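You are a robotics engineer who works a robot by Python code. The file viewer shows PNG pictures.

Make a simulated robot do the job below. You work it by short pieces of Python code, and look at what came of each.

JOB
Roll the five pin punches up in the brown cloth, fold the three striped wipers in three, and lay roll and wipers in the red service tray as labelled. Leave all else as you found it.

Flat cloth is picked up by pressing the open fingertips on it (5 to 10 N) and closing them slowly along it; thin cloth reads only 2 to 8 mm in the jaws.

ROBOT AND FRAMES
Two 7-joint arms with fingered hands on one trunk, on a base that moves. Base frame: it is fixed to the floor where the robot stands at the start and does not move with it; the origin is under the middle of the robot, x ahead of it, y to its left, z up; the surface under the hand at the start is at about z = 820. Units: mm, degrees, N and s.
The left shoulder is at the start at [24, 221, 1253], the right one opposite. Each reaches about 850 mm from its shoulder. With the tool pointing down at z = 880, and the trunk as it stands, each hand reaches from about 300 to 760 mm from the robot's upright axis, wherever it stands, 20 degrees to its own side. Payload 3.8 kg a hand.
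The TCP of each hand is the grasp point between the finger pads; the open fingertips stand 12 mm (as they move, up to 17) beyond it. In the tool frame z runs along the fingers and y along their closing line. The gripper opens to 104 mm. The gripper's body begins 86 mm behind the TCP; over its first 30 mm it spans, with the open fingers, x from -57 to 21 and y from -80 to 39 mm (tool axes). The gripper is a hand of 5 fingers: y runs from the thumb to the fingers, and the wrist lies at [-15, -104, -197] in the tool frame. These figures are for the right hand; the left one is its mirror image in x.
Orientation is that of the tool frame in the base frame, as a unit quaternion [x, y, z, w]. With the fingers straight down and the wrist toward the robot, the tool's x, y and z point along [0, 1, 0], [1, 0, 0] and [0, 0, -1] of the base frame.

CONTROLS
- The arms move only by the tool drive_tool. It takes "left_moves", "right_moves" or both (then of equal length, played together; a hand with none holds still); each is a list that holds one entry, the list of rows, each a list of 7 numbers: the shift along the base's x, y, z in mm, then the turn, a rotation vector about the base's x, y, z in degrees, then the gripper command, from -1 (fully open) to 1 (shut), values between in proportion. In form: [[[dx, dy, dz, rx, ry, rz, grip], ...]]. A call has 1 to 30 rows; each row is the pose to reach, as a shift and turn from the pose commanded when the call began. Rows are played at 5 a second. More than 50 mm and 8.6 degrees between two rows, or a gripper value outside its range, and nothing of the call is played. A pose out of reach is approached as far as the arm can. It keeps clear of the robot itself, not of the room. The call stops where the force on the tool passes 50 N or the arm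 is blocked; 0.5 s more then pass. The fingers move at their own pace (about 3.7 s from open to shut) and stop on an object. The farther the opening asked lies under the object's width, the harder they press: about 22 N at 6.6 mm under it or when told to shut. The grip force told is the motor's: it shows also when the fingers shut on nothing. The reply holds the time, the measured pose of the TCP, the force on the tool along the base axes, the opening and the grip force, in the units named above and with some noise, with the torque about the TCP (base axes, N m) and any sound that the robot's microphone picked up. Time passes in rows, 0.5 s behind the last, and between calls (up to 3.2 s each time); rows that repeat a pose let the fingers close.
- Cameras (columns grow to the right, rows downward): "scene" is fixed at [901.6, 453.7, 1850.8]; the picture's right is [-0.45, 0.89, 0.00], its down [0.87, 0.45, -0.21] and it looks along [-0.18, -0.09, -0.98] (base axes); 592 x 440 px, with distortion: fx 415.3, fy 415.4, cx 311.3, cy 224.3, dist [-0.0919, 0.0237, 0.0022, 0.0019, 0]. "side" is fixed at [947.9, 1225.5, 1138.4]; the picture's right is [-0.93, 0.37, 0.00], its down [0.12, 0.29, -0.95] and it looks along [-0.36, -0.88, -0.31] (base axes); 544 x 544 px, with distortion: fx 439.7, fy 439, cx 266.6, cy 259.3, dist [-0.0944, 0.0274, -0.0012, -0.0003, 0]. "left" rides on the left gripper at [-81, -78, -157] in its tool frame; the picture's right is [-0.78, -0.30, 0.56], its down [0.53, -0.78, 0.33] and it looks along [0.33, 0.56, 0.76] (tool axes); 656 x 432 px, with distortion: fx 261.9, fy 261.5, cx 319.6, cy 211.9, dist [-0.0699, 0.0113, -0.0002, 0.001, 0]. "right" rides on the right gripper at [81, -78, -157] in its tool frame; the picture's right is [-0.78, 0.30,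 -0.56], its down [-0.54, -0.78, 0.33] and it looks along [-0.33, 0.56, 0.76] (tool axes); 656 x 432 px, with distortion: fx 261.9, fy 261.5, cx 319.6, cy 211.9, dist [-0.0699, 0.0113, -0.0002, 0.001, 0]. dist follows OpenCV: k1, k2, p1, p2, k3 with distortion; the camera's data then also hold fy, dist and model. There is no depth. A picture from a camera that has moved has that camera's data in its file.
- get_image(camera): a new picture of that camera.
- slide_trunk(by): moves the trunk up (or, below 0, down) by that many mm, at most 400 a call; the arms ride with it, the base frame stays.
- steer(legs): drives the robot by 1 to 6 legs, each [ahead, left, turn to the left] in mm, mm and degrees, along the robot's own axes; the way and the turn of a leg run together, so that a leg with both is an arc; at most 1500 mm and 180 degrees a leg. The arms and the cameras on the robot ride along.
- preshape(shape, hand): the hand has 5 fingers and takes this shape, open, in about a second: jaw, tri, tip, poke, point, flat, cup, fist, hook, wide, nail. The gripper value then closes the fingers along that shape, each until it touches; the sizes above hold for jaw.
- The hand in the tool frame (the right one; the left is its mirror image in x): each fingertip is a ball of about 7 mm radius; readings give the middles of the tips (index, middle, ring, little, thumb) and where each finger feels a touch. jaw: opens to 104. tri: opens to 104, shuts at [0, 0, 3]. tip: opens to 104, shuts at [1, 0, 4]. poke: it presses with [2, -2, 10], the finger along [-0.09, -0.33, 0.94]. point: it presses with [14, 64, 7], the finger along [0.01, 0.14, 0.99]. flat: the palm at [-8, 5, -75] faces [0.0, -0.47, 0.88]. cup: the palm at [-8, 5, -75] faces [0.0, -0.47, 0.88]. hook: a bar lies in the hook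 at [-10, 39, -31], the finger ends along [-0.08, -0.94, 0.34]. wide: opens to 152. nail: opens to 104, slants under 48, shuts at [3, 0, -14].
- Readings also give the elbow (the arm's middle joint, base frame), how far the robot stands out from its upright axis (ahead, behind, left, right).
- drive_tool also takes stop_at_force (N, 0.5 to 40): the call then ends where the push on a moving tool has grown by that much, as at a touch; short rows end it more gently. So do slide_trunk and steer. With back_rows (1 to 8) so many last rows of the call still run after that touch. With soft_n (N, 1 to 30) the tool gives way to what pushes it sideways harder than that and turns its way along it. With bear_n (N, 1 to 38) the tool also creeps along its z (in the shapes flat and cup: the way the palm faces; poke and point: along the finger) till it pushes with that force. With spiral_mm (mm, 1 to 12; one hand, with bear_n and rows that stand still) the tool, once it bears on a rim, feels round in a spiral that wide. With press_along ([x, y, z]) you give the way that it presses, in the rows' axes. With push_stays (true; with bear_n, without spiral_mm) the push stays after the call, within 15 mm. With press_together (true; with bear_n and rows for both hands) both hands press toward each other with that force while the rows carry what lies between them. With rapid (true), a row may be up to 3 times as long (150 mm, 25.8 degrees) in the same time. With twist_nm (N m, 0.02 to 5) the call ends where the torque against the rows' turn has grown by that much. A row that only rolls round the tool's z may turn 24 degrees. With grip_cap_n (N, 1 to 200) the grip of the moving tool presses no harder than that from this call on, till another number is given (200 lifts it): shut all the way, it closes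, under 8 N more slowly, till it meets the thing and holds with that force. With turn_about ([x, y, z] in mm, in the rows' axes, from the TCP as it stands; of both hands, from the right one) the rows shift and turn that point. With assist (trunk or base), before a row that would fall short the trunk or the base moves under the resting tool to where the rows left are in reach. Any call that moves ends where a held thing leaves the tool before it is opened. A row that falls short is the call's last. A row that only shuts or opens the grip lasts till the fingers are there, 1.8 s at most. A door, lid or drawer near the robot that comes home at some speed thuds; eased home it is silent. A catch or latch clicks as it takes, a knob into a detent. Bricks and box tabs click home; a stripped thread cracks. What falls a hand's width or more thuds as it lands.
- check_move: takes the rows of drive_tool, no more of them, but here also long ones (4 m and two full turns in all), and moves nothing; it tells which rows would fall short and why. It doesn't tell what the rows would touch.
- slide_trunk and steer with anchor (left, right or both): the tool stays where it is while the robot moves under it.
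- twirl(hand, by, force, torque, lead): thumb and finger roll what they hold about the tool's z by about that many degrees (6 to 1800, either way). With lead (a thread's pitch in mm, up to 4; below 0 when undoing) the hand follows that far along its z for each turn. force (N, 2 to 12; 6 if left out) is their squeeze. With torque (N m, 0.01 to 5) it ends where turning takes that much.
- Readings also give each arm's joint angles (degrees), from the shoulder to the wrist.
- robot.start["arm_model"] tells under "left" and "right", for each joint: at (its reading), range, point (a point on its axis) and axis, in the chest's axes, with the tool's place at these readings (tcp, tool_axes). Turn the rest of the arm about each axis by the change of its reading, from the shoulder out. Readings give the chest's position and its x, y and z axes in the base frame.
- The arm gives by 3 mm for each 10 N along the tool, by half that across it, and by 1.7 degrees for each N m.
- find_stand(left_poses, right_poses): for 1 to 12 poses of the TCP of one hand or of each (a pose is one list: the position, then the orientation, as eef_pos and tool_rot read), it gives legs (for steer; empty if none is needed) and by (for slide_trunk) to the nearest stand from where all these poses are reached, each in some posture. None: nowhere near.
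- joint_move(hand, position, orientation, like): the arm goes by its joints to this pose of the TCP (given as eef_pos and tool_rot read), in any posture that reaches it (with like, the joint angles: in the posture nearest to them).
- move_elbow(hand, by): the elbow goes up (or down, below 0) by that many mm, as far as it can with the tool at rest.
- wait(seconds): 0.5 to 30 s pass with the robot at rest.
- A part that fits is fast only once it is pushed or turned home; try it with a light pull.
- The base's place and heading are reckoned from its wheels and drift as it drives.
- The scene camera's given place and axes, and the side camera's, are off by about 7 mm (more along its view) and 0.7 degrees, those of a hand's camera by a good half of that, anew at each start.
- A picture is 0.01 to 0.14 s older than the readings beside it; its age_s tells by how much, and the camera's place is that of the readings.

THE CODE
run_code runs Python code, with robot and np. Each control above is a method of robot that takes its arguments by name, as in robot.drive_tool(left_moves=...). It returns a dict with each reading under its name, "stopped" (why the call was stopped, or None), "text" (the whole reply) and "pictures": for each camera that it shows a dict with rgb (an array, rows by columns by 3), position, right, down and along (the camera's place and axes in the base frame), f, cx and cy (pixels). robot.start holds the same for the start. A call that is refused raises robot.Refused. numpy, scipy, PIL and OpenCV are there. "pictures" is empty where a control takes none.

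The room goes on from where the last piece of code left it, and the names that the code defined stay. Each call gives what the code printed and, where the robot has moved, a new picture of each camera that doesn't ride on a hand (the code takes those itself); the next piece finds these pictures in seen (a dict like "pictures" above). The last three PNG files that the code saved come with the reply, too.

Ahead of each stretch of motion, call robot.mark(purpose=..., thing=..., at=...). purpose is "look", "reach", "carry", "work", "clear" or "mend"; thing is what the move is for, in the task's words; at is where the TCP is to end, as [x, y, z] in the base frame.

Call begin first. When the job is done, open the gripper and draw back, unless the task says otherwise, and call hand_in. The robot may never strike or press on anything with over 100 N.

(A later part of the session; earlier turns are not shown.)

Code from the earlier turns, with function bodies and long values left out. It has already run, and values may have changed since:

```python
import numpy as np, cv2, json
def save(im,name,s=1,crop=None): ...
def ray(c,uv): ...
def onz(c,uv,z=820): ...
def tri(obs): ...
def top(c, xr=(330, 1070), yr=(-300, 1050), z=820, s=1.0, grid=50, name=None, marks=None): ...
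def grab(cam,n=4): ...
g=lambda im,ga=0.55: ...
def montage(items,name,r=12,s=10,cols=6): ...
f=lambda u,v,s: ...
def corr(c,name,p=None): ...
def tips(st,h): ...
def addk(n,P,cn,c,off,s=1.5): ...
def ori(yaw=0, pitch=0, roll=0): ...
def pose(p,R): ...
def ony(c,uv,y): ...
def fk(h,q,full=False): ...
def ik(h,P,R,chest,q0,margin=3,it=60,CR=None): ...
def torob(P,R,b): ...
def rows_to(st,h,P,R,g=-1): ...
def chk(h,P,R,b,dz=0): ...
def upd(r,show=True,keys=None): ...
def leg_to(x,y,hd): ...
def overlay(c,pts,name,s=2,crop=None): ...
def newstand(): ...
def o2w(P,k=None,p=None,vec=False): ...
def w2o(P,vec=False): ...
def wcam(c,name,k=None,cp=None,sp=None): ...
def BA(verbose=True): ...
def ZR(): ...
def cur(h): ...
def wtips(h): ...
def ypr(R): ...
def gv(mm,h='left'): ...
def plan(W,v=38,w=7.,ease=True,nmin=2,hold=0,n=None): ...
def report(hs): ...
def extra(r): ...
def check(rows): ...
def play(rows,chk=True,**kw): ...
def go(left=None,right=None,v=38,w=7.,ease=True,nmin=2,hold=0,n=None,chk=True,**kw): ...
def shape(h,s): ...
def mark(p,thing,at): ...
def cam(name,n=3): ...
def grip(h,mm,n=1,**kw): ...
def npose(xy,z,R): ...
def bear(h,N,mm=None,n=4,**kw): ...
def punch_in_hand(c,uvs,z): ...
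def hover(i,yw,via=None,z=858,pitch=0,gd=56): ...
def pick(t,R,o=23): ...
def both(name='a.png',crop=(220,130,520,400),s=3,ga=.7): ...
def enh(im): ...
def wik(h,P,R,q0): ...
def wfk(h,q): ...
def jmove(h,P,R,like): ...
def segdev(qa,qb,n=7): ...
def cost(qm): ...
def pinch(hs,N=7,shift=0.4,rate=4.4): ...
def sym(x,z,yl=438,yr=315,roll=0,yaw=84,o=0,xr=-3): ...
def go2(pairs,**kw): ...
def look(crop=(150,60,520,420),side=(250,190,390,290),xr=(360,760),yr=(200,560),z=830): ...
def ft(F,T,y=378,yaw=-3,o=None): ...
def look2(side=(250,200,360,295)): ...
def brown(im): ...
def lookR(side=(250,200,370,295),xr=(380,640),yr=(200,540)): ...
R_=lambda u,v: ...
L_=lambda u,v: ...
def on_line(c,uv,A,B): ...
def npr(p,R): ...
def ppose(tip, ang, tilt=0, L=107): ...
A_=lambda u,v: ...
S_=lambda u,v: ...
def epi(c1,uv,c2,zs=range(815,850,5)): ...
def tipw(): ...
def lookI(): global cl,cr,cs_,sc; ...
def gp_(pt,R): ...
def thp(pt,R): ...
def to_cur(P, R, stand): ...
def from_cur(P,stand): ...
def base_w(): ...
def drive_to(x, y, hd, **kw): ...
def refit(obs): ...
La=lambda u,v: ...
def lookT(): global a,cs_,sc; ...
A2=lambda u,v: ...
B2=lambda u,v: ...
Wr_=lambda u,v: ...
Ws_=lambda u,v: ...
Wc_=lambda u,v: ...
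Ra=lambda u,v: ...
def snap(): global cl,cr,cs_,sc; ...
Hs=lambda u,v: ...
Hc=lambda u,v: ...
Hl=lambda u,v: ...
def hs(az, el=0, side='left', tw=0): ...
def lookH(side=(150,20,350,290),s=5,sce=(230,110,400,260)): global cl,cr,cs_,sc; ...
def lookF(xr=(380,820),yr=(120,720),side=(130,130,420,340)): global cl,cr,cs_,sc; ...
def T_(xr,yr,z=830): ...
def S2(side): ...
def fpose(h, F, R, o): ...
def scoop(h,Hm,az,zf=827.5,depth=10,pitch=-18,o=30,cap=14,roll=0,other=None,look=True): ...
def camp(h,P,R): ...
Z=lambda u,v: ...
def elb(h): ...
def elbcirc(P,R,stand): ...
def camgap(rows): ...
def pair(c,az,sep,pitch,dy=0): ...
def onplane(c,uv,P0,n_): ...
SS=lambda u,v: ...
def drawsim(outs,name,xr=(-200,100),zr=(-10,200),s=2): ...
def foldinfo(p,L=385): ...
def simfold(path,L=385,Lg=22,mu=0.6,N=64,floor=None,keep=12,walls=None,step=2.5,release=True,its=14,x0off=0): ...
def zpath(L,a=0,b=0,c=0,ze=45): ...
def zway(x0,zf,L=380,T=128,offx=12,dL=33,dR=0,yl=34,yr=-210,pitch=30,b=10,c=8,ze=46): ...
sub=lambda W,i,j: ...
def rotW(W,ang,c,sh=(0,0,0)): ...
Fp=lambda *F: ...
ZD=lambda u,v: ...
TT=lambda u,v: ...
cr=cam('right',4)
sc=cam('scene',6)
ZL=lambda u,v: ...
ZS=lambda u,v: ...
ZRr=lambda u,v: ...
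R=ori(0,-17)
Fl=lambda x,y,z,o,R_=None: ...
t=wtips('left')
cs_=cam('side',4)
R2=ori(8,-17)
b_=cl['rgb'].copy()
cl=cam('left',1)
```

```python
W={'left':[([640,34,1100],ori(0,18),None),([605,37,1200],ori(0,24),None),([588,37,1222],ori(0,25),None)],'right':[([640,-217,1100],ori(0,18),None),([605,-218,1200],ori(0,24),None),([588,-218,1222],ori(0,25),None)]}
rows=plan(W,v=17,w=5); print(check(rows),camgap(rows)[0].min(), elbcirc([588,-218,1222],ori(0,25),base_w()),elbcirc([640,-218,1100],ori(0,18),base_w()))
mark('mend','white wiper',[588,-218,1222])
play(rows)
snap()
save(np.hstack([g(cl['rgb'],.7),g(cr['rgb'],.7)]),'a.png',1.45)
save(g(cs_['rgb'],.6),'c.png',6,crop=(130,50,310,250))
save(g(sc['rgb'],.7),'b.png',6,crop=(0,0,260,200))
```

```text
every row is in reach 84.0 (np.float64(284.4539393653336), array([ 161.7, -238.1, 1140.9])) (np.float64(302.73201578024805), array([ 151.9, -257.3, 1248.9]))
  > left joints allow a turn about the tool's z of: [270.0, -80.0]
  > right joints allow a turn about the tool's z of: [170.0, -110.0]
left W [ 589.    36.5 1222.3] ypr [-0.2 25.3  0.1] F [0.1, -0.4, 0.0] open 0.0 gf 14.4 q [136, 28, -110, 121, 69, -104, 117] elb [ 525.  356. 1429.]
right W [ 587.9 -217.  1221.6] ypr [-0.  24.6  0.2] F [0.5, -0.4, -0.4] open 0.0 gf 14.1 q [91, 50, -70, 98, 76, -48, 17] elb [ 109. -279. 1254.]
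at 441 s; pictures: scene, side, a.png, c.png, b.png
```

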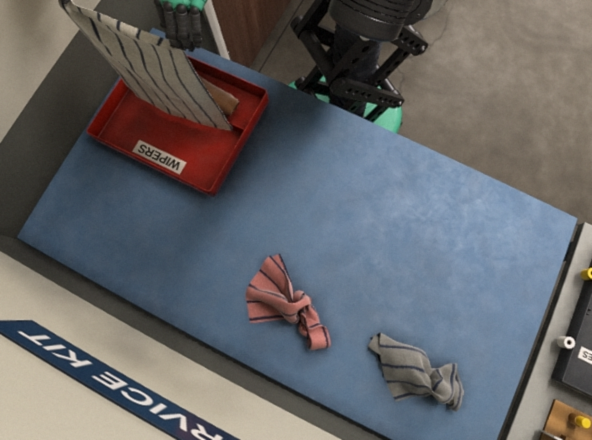

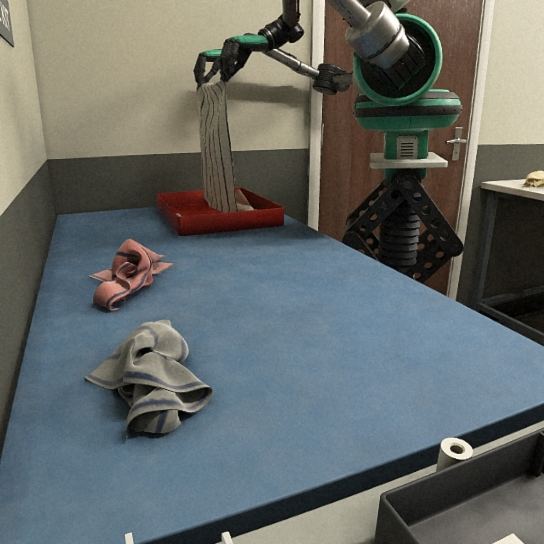

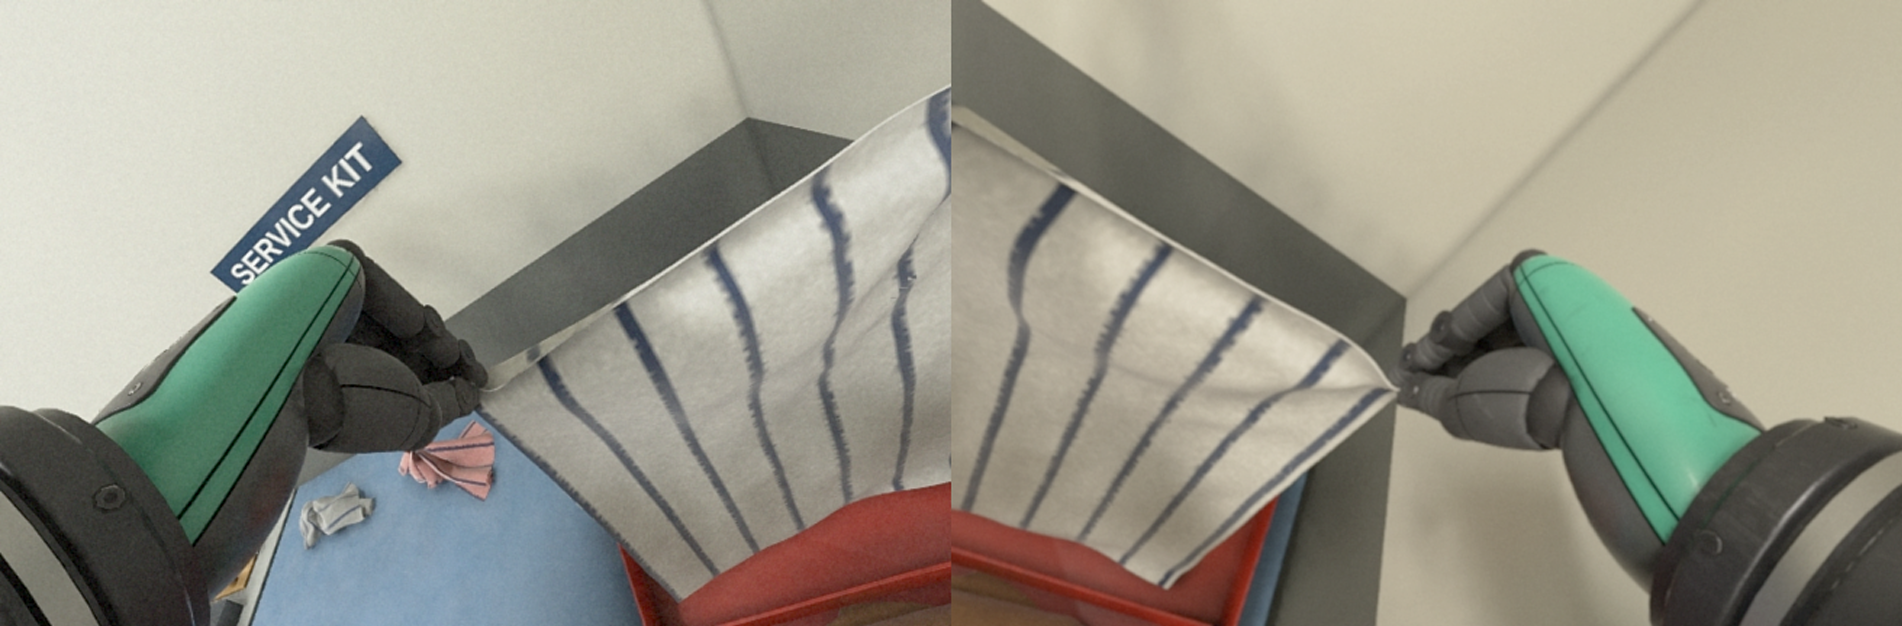

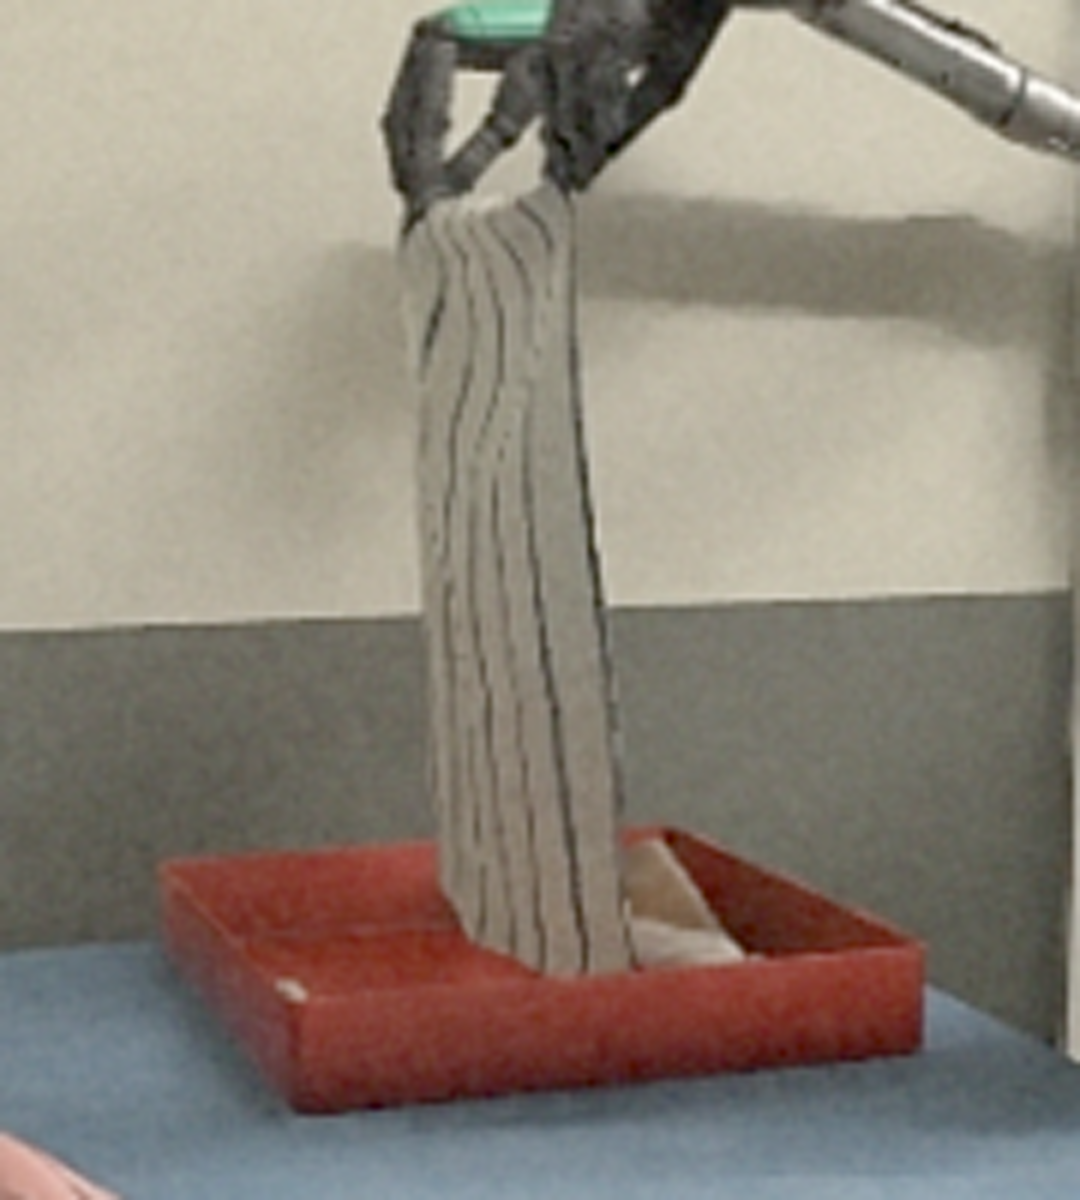

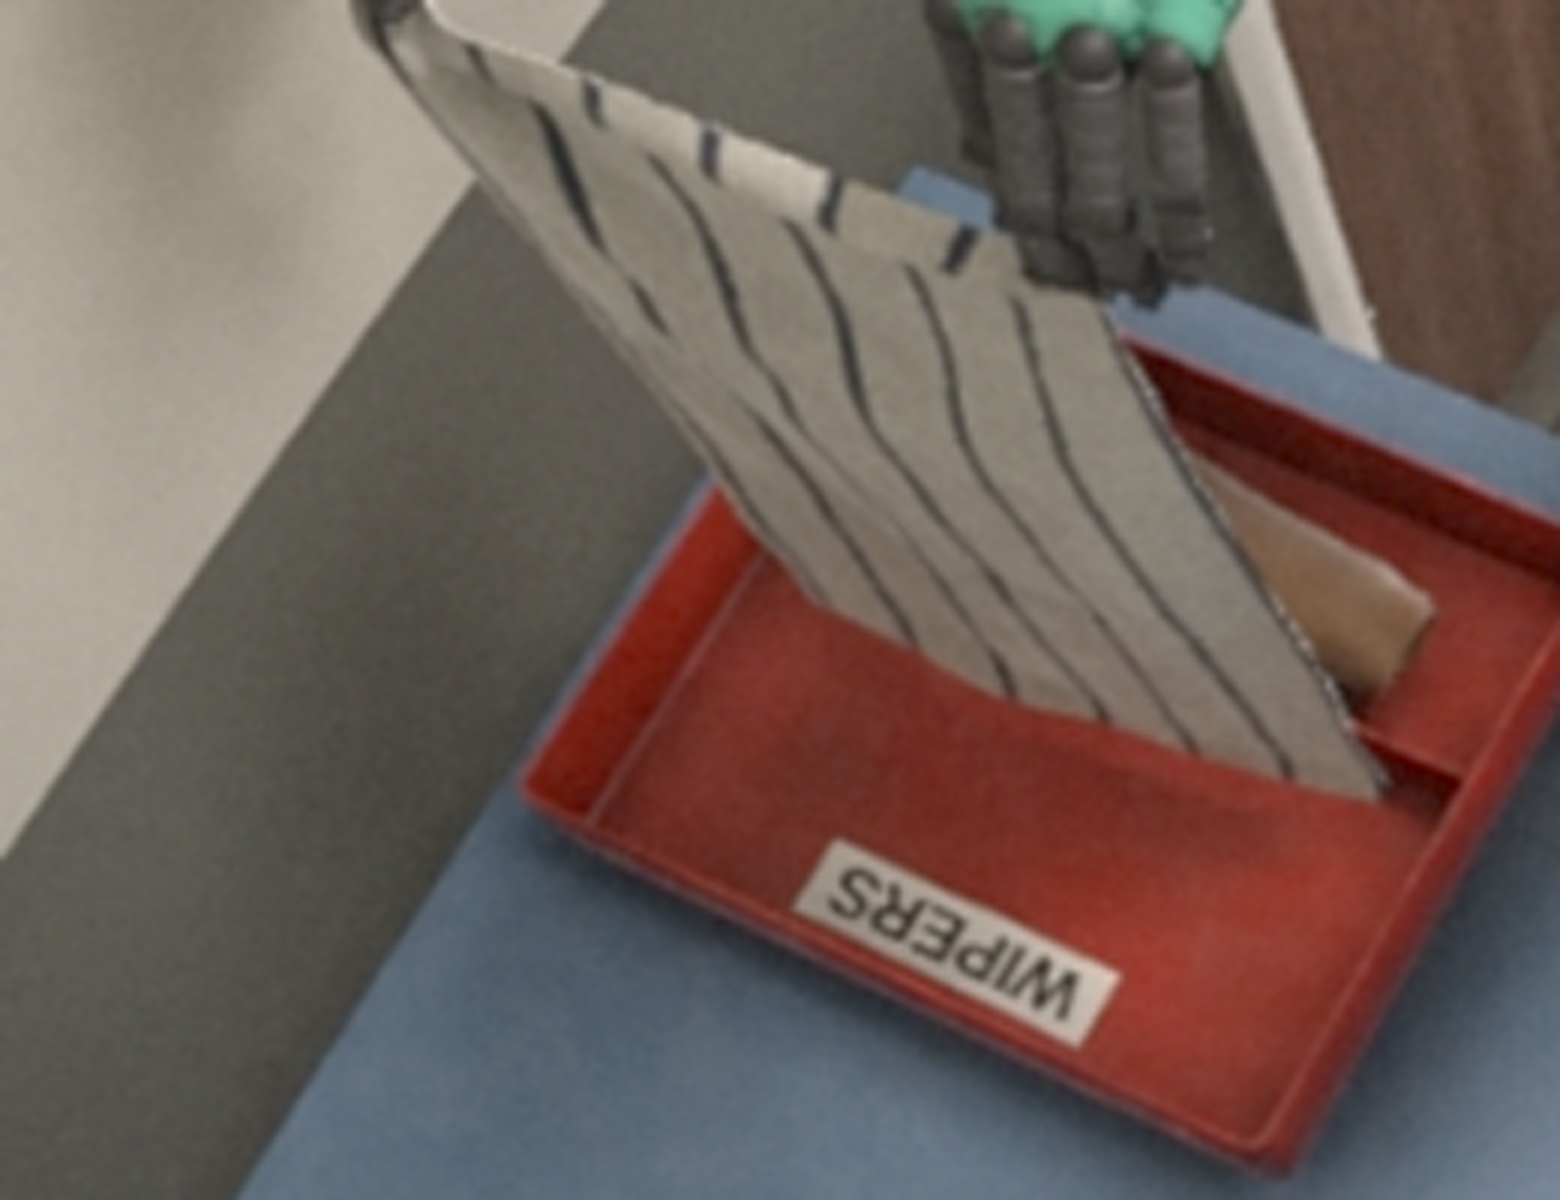

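```python
snap()
save(np.hstack([g(cl['rgb'],.7),g(cr['rgb'],.7)]),'a.png',1.45)
save(g(sc['rgb'],.7),'b.png',6,crop=(0,0,260,200))
print(cur('left')[0],cur('right')[0])
```

```text
[ 589.    36.5 1222.3] [ 587.9 -217.  1221.6]
at 441 s; pictures: a.png, b.png
```

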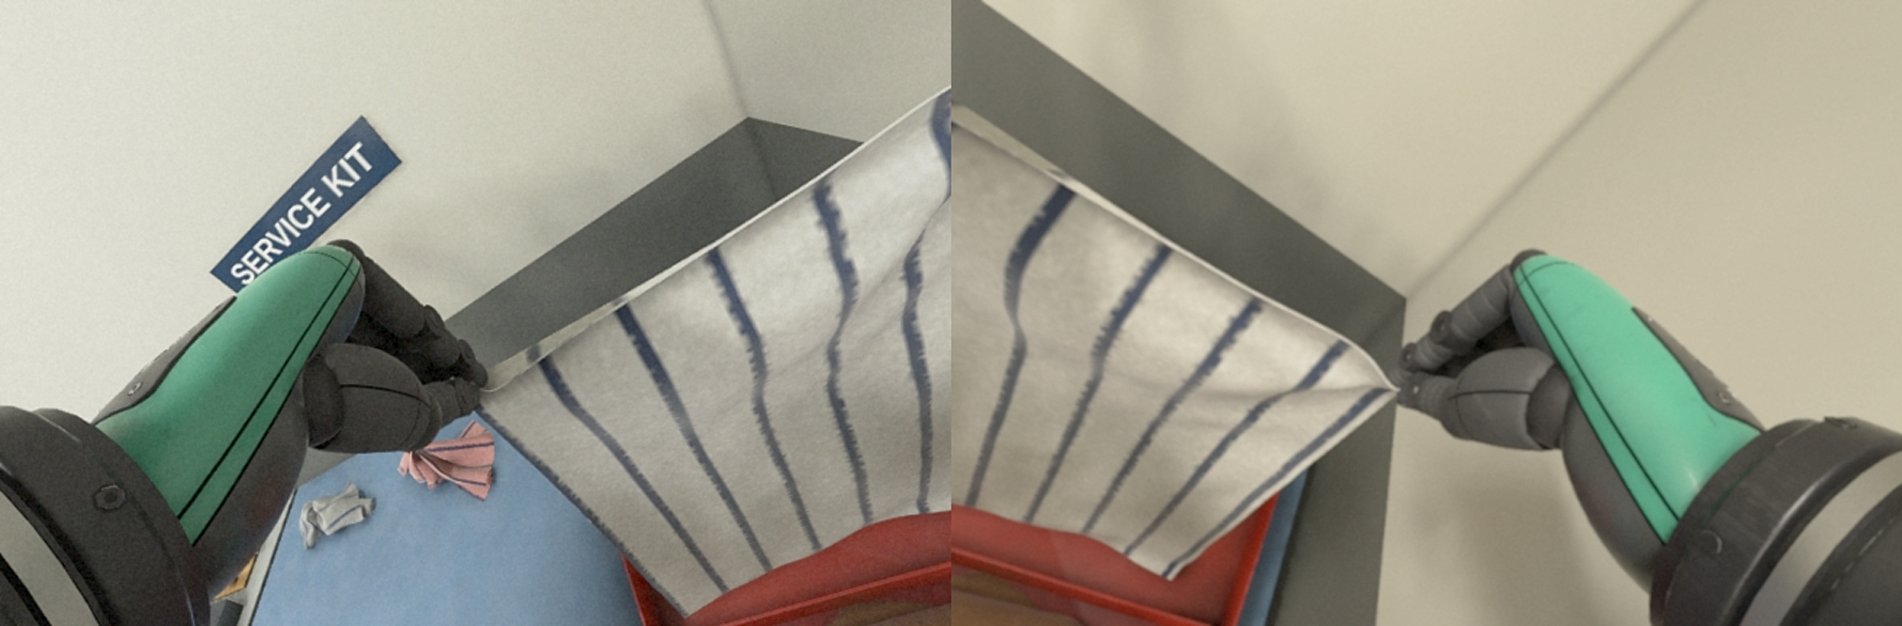

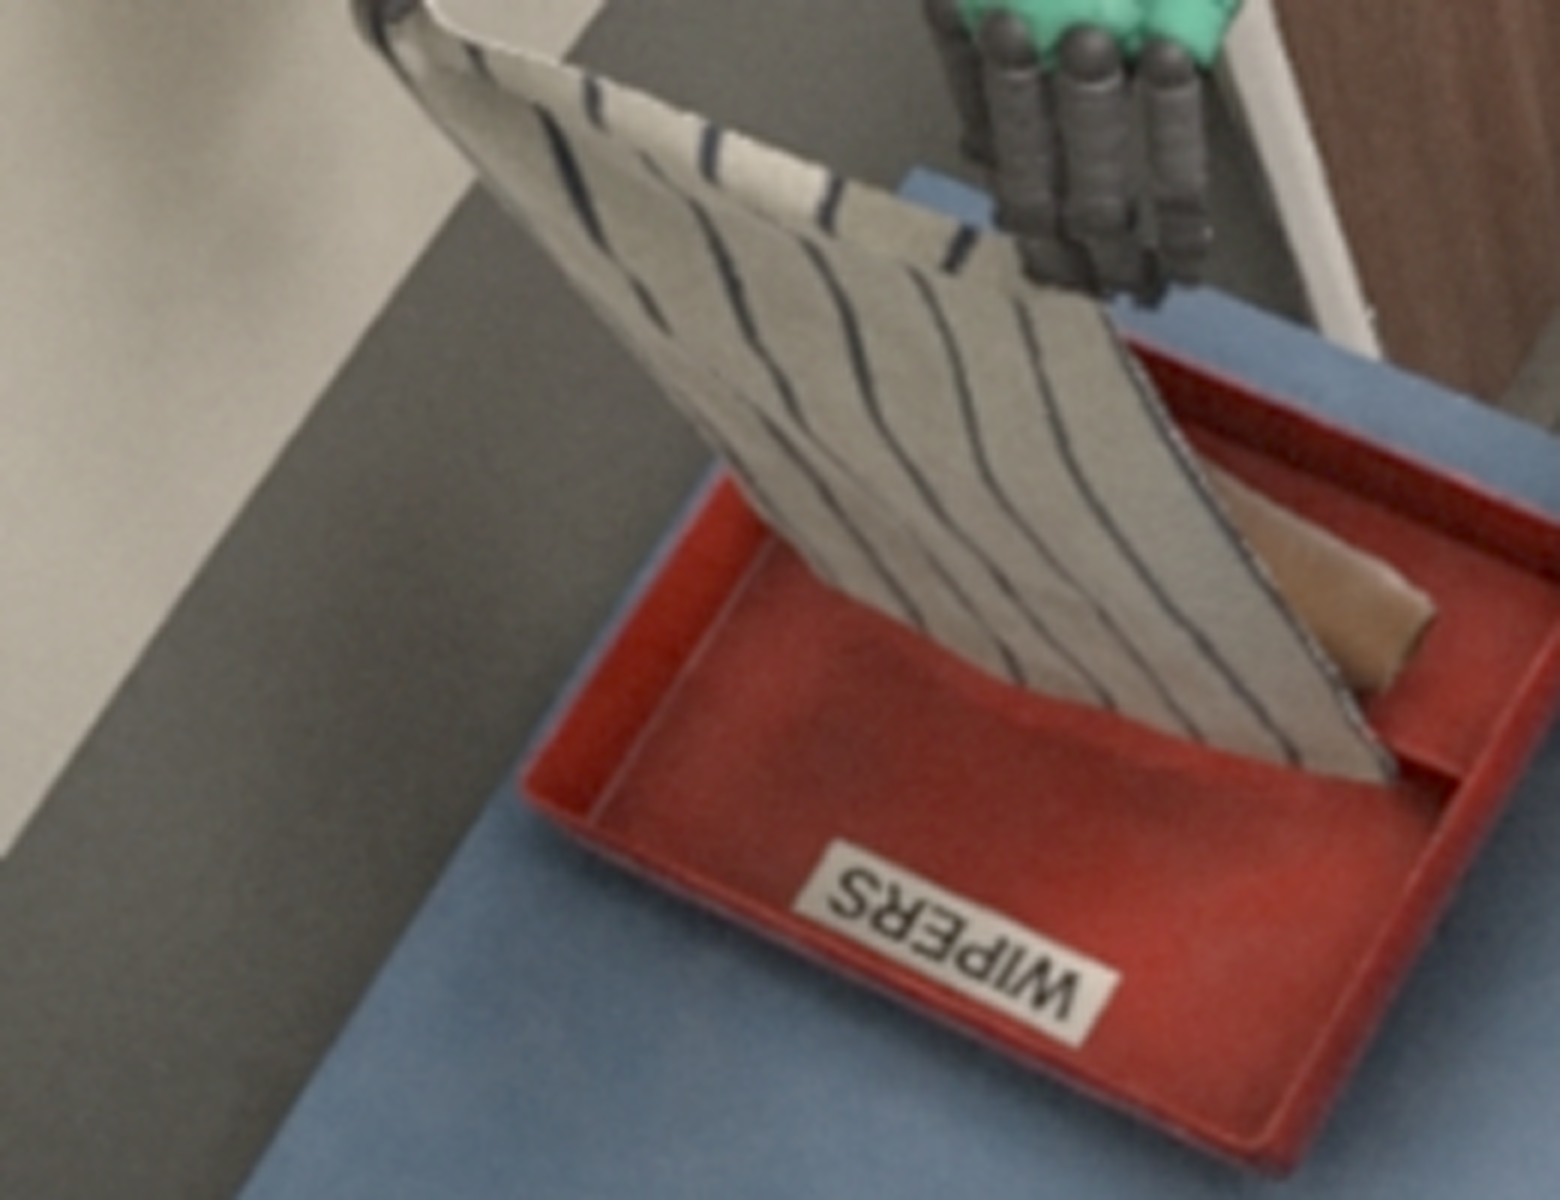

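```python
ZS=lambda u,v:((u+.5)/6-.5,(v+.5)/6-.5)
for n_,obs in dict(b7=[(cl,A2(686,616)),(sc,ZS(1392,780))],b6=[(cl,A2(727,594)),(sc,ZS(1298,763))],b5=[(cl,A2(770,571)),(sc,ZS(1203,738)),(cr,B2(970,507))],b4=[(cl,A2(820,548)),(sc,ZS(1113,710)),(cr,B2(1030,523))],b3=[(cl,A2(868,526)),(sc,ZS(1025,685)),(cr,B2(1086,535))],b2=[(cl,A2(925,512)),(sc,ZS(925,630)),(cr,B2(1128,553))],b1=[(sc,ZS(825,578)),(cr,B2(1167,575))],
  w5=[(cl,A2(620,306)),(cr,B2(1067,187)),(sc,ZS(838,180))],w4=[(cl,A2(713,248)),(cr,B2(1167,247)),(sc,ZS(712,127))],w3=[(cl,A2(822,180)),(cr,B2(1258,298)),(sc,ZS(590,78))],
  l5=[(cl,A2(617,299)),(cr,B2(1053,170)),(sc,ZS(825,230))],l6=[(cl,A2(532,348)),(sc,ZS(950,272))],w6=[(cl,A2(542,359)),(sc,ZS(970,228))]).items():
    print(n_,*tri(obs))
cs_=cam('side',8); save(g(cs_['rgb'],.7),'c.png',20,crop=(185,65,245,125))
save(g(cl['rgb'],.8),'a.png',5,crop=(310,50,656,330))
```

```text
b7 [567.4  61.7 855.5] [array([ 0.3, -0.9]), array([ 0.4, -0.2])]
b6 [576.1  18.6 849.9] [array([ 0.3, -1.1]), array([ 0.5, -0.2])]
b5 [584.  -26.4 848.3] [array([ 0.4, -1.8]), array([0.3, 0. ]), array([-1.9,  0.8])]
b4 [588.8 -72.7 844.3] [array([-0.4, -0.8]), array([-0.1,  0. ]), array([-1. ,  0.8])]
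b3 [ 594.5 -117.8  840.4] [array([-0.3, -1.7]), array([-0.3,  0.2]), array([-2.3,  1.5])]
b2 [ 590.6 -161.1  851.1] [array([ 0.8, -5.1]), array([2.3, 0. ]), array([-0.3,  0.7])]
b1 [ 588.3 -208.8  860.4] [array([ 3.4, -0.4]), array([ 6.7, -3.4])]
w5 [ 589.2  -46.1 1214.3] [array([ 4.4, -2.2]), array([-7.6, -3.7]), array([-0.6,  0.8])]
w4 [ 589.2  -89.7 1215.9] [array([ 5.3, -4. ]), array([-3.7, -2.5]), array([0.6, 0.9])]
w3 [ 589.7 -133.2 1217.2] [array([ 3. , -5.1]), array([-0.4, -0.1]), array([1.3, 1. ])]
l5 [ 600.   -41.7 1210.5] [array([-3.1,  1.1]), array([7.9, 3.1]), array([ 1.2, -0.7])]
l6 [ 599.4    2.3 1212.1] [array([ 0.4, -0.9]), array([0.4, 0. ])]
w6 [ 585.3   -0.7 1213.9] [array([-0.5,  1.1]), array([-0.5, -0. ])]
at 441 s; pictures: c.png, a.png
```

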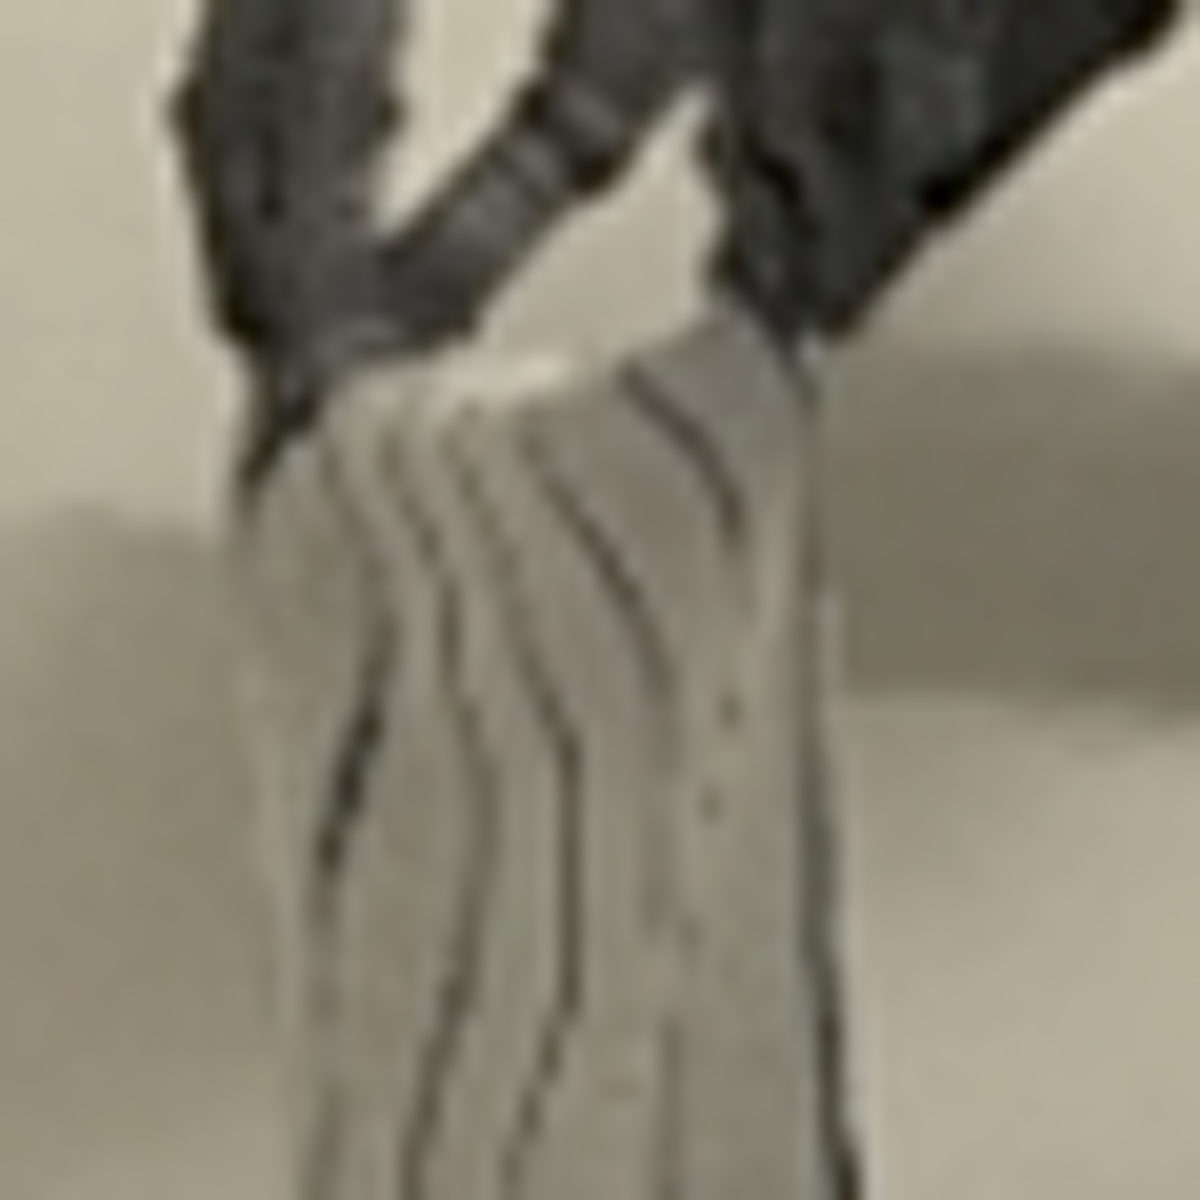

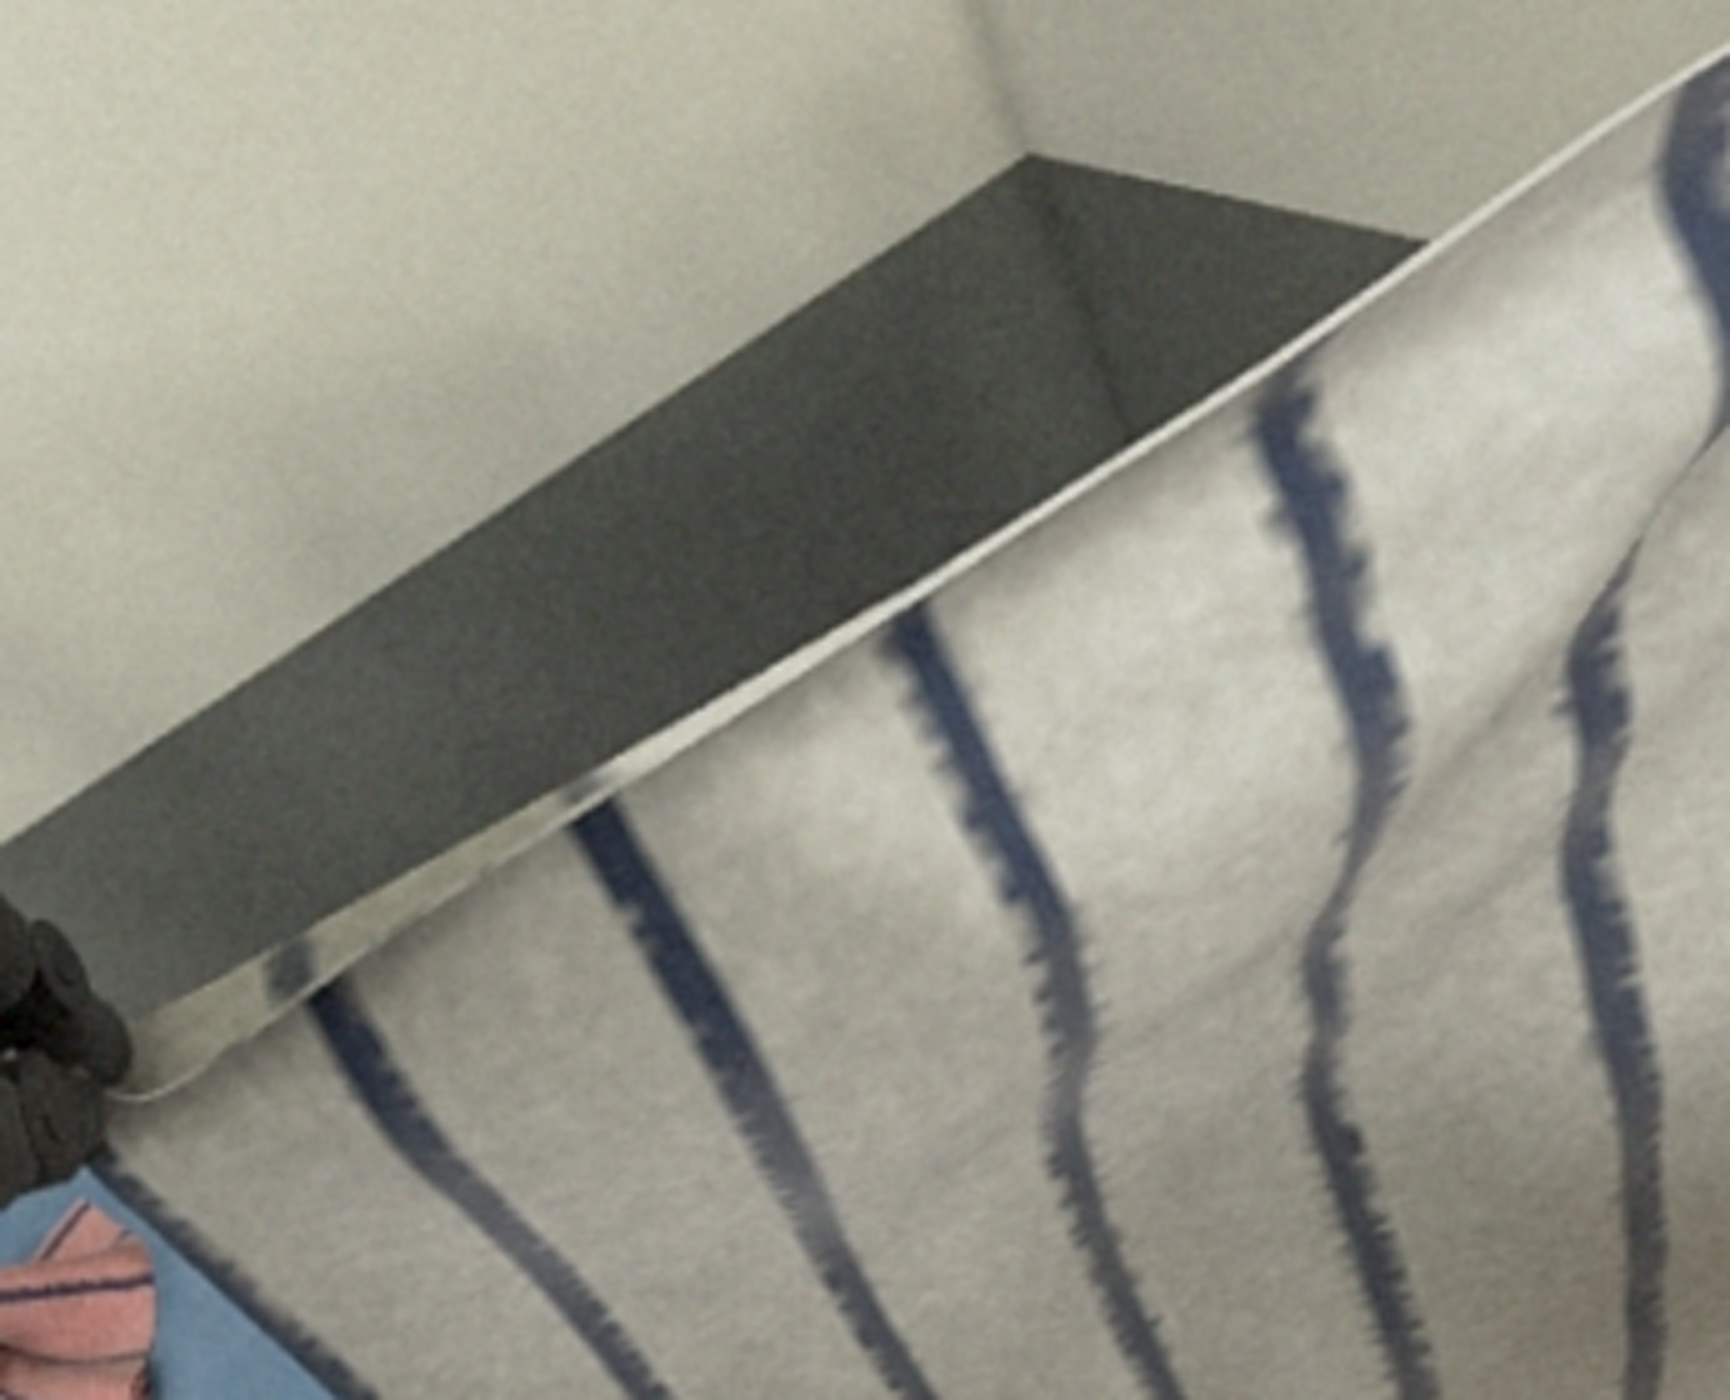

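```python
def zwayB(x0,zf,L=377,T=122,offx=4,dL=0,dR=0,yl=38,yr=-217,b=10,c=8,ze=36,tw=0,pit=(25,25,24,22,22,22,20,14,8)):
    pts=[(0,L+10),(-6,L-4),(-55,L-38),(-(T-22),L-(T-12)),(-(T-35),L-(T+22)),(-8+b,L-2*T+20+c),(-8+b,L-2*T-4+c),(-58,L-2*T-44),(-(T-16),ze)]
    ang=[0,0,0,0,0,0,0,35,70]; tws=[1,1,.6,.1,0,0,0,0,0]; W={'left':[],'right':[]}
    for (x,z),a,p,k in zip(pts,ang,pit,tws):
        for h,d,y,sg in(('left',dL,yl,1),('right',dR,yr,-1)):
            W[h].append((np.array([x0-x+offx-d*np.sin(np.radians(a))+sg*tw*k,y,zf+z-d*np.cos(np.radians(a))]),ori(0,p),None))
    return W
ZW=zwayB(586,820,dL=10,tw=11)
for h in ZW: print(np.array([w[0] for w in ZW[h]]))
print(check(plan(ZW,v=18)))
mark('work','fold white wiper in three',ZW['right'][3][0])
go(**sub(ZW,0,4),v=12)
lookT()
```

```text
[[ 601.    38.  1197. ]
 [ 607.    38.  1183. ]
 [ 651.6   38.  1149. ]
 [ 691.1   38.  1077. ]
 [ 677.    38.  1043. ]
 [ 588.    38.   971. ]
 [ 588.    38.   947. ]
 [ 642.3   38.   900.8]
 [ 686.6   38.   852.6]]
[[ 579.  -217.  1207. ]
 [ 585.  -217.  1193. ]
 [ 638.4 -217.  1159. ]
 [ 688.9 -217.  1087. ]
 [ 677.  -217.  1053. ]
 [ 588.  -217.   981. ]
 [ 588.  -217.   957. ]
 [ 648.  -217.   909. ]
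 [ 696.  -217.   856. ]]
every row is in reach
  > left joints allow a turn about the tool's z of: [80.0, -70.0]
  > right joints allow a turn about the tool's z of: [120.0, -50.0]
left W [ 690.1   37.5 1076.6] ypr [ 0.4 21.9 -0.2] F [-0.2, -1.2, 0.5] open 0.0 gf 14.0 q [122, 31, -127, 113, 51, -88, 121] elb [ 563.  351. 1364.]
right W [ 688.1 -217.5 1087. ] ypr [ 0.3 22.3 -0.4] F [0.3, -0.3, 0.1] open 0.0 gf 14.3 q [82, 31, -77, 74, 70, -36, 10] elb [ 195. -241. 1209.]
at 446 s; pictures: scene, side, a.png, c.png, b.png
```

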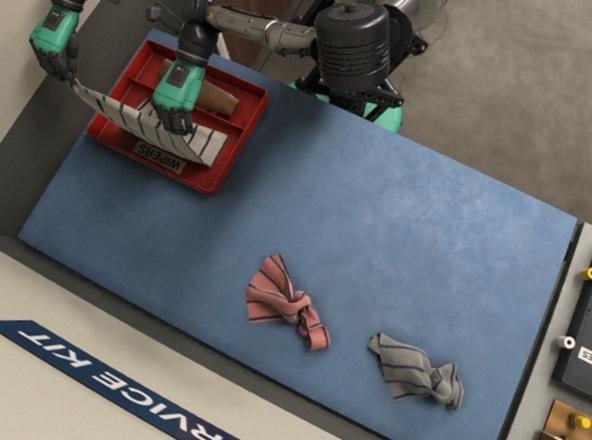

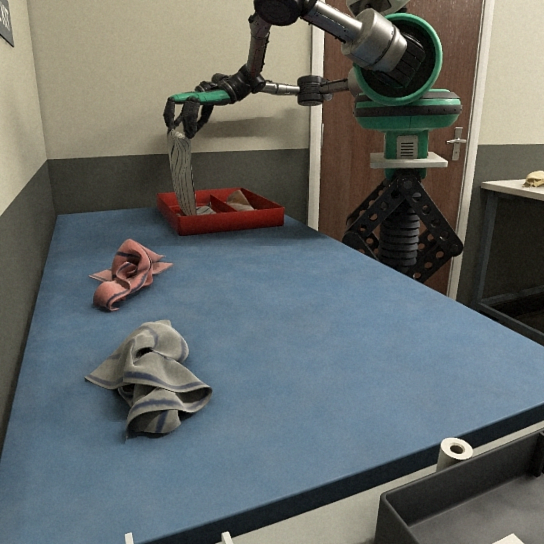

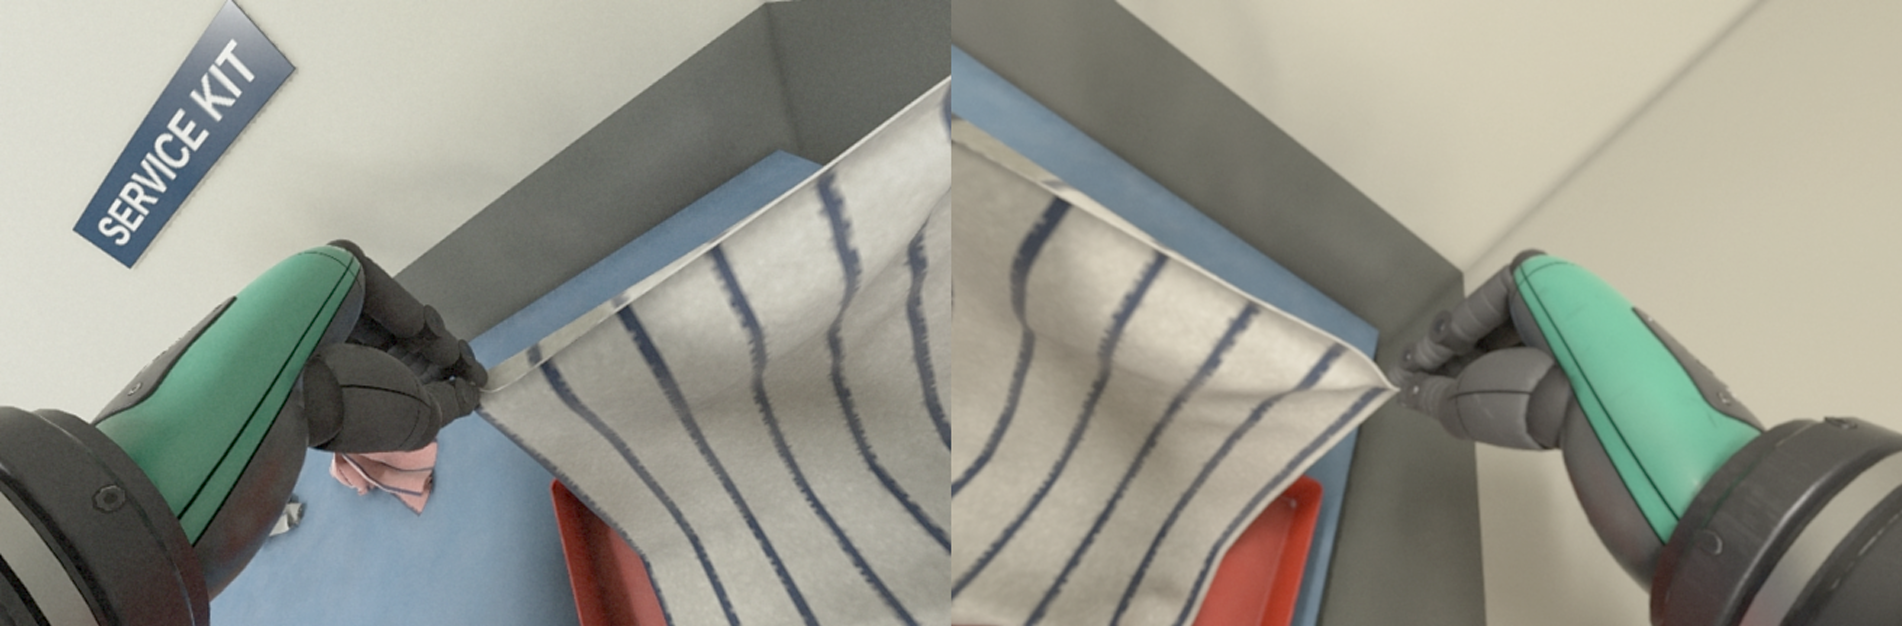

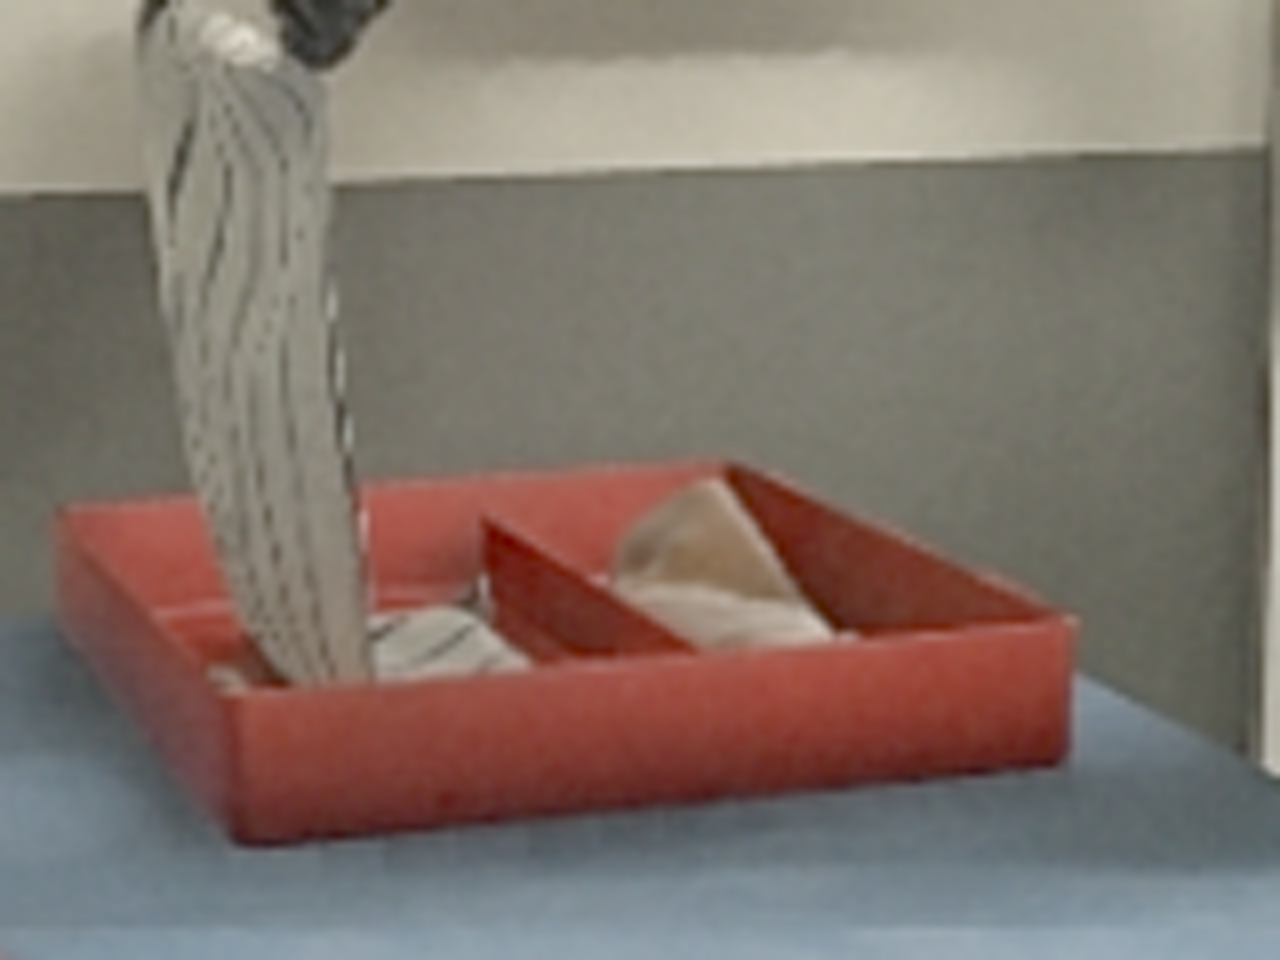

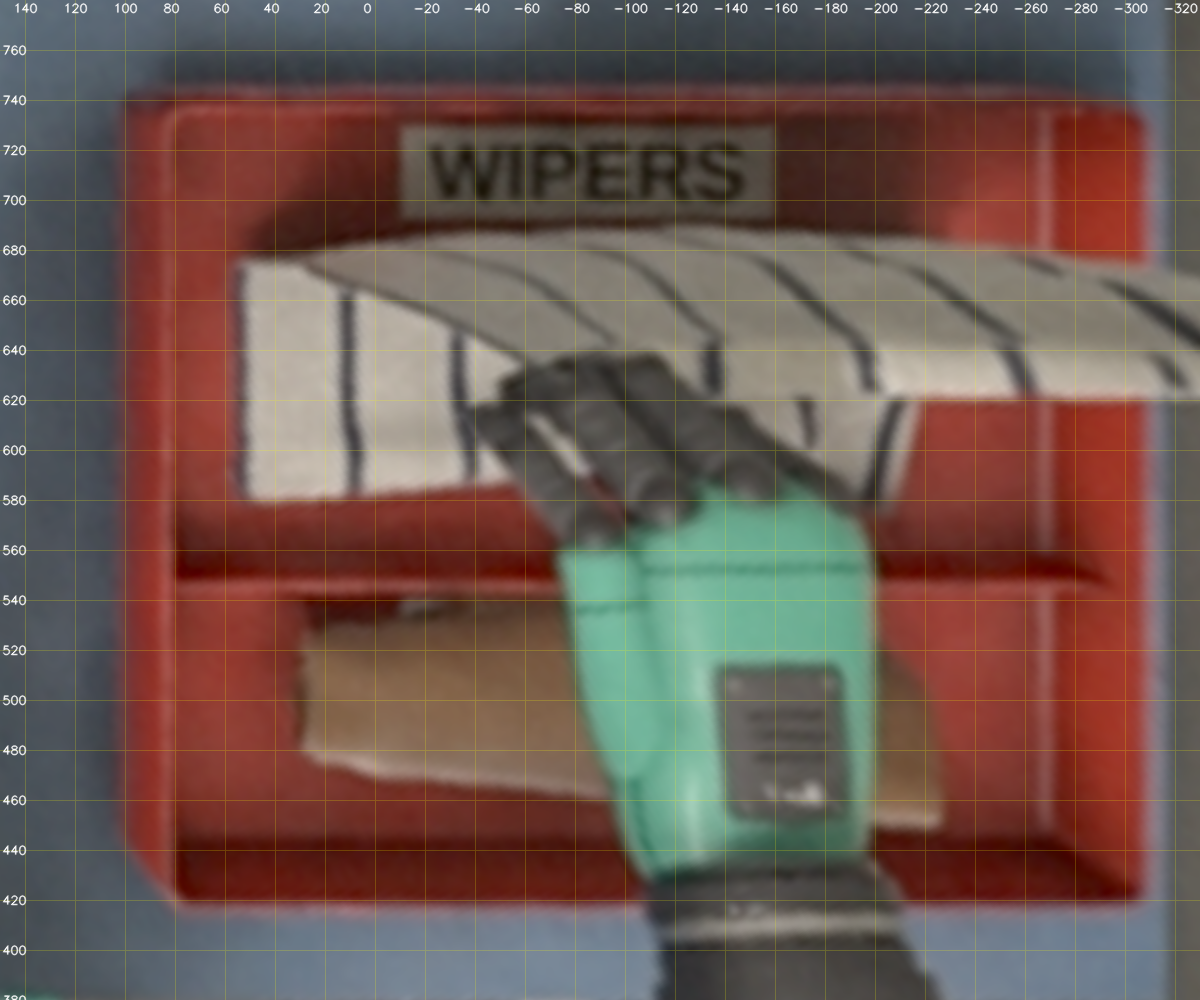

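```python
cs_=cam('side',10); save(g(cs_['rgb'],.6),'c.png',22,crop=(175,190,230,225))
sc=cam('scene',6); save(g(sc['rgb'],.7),'b.png',12,crop=(120,85,240,175))
```

```text
at 446 s; pictures: c.png, b.png
```

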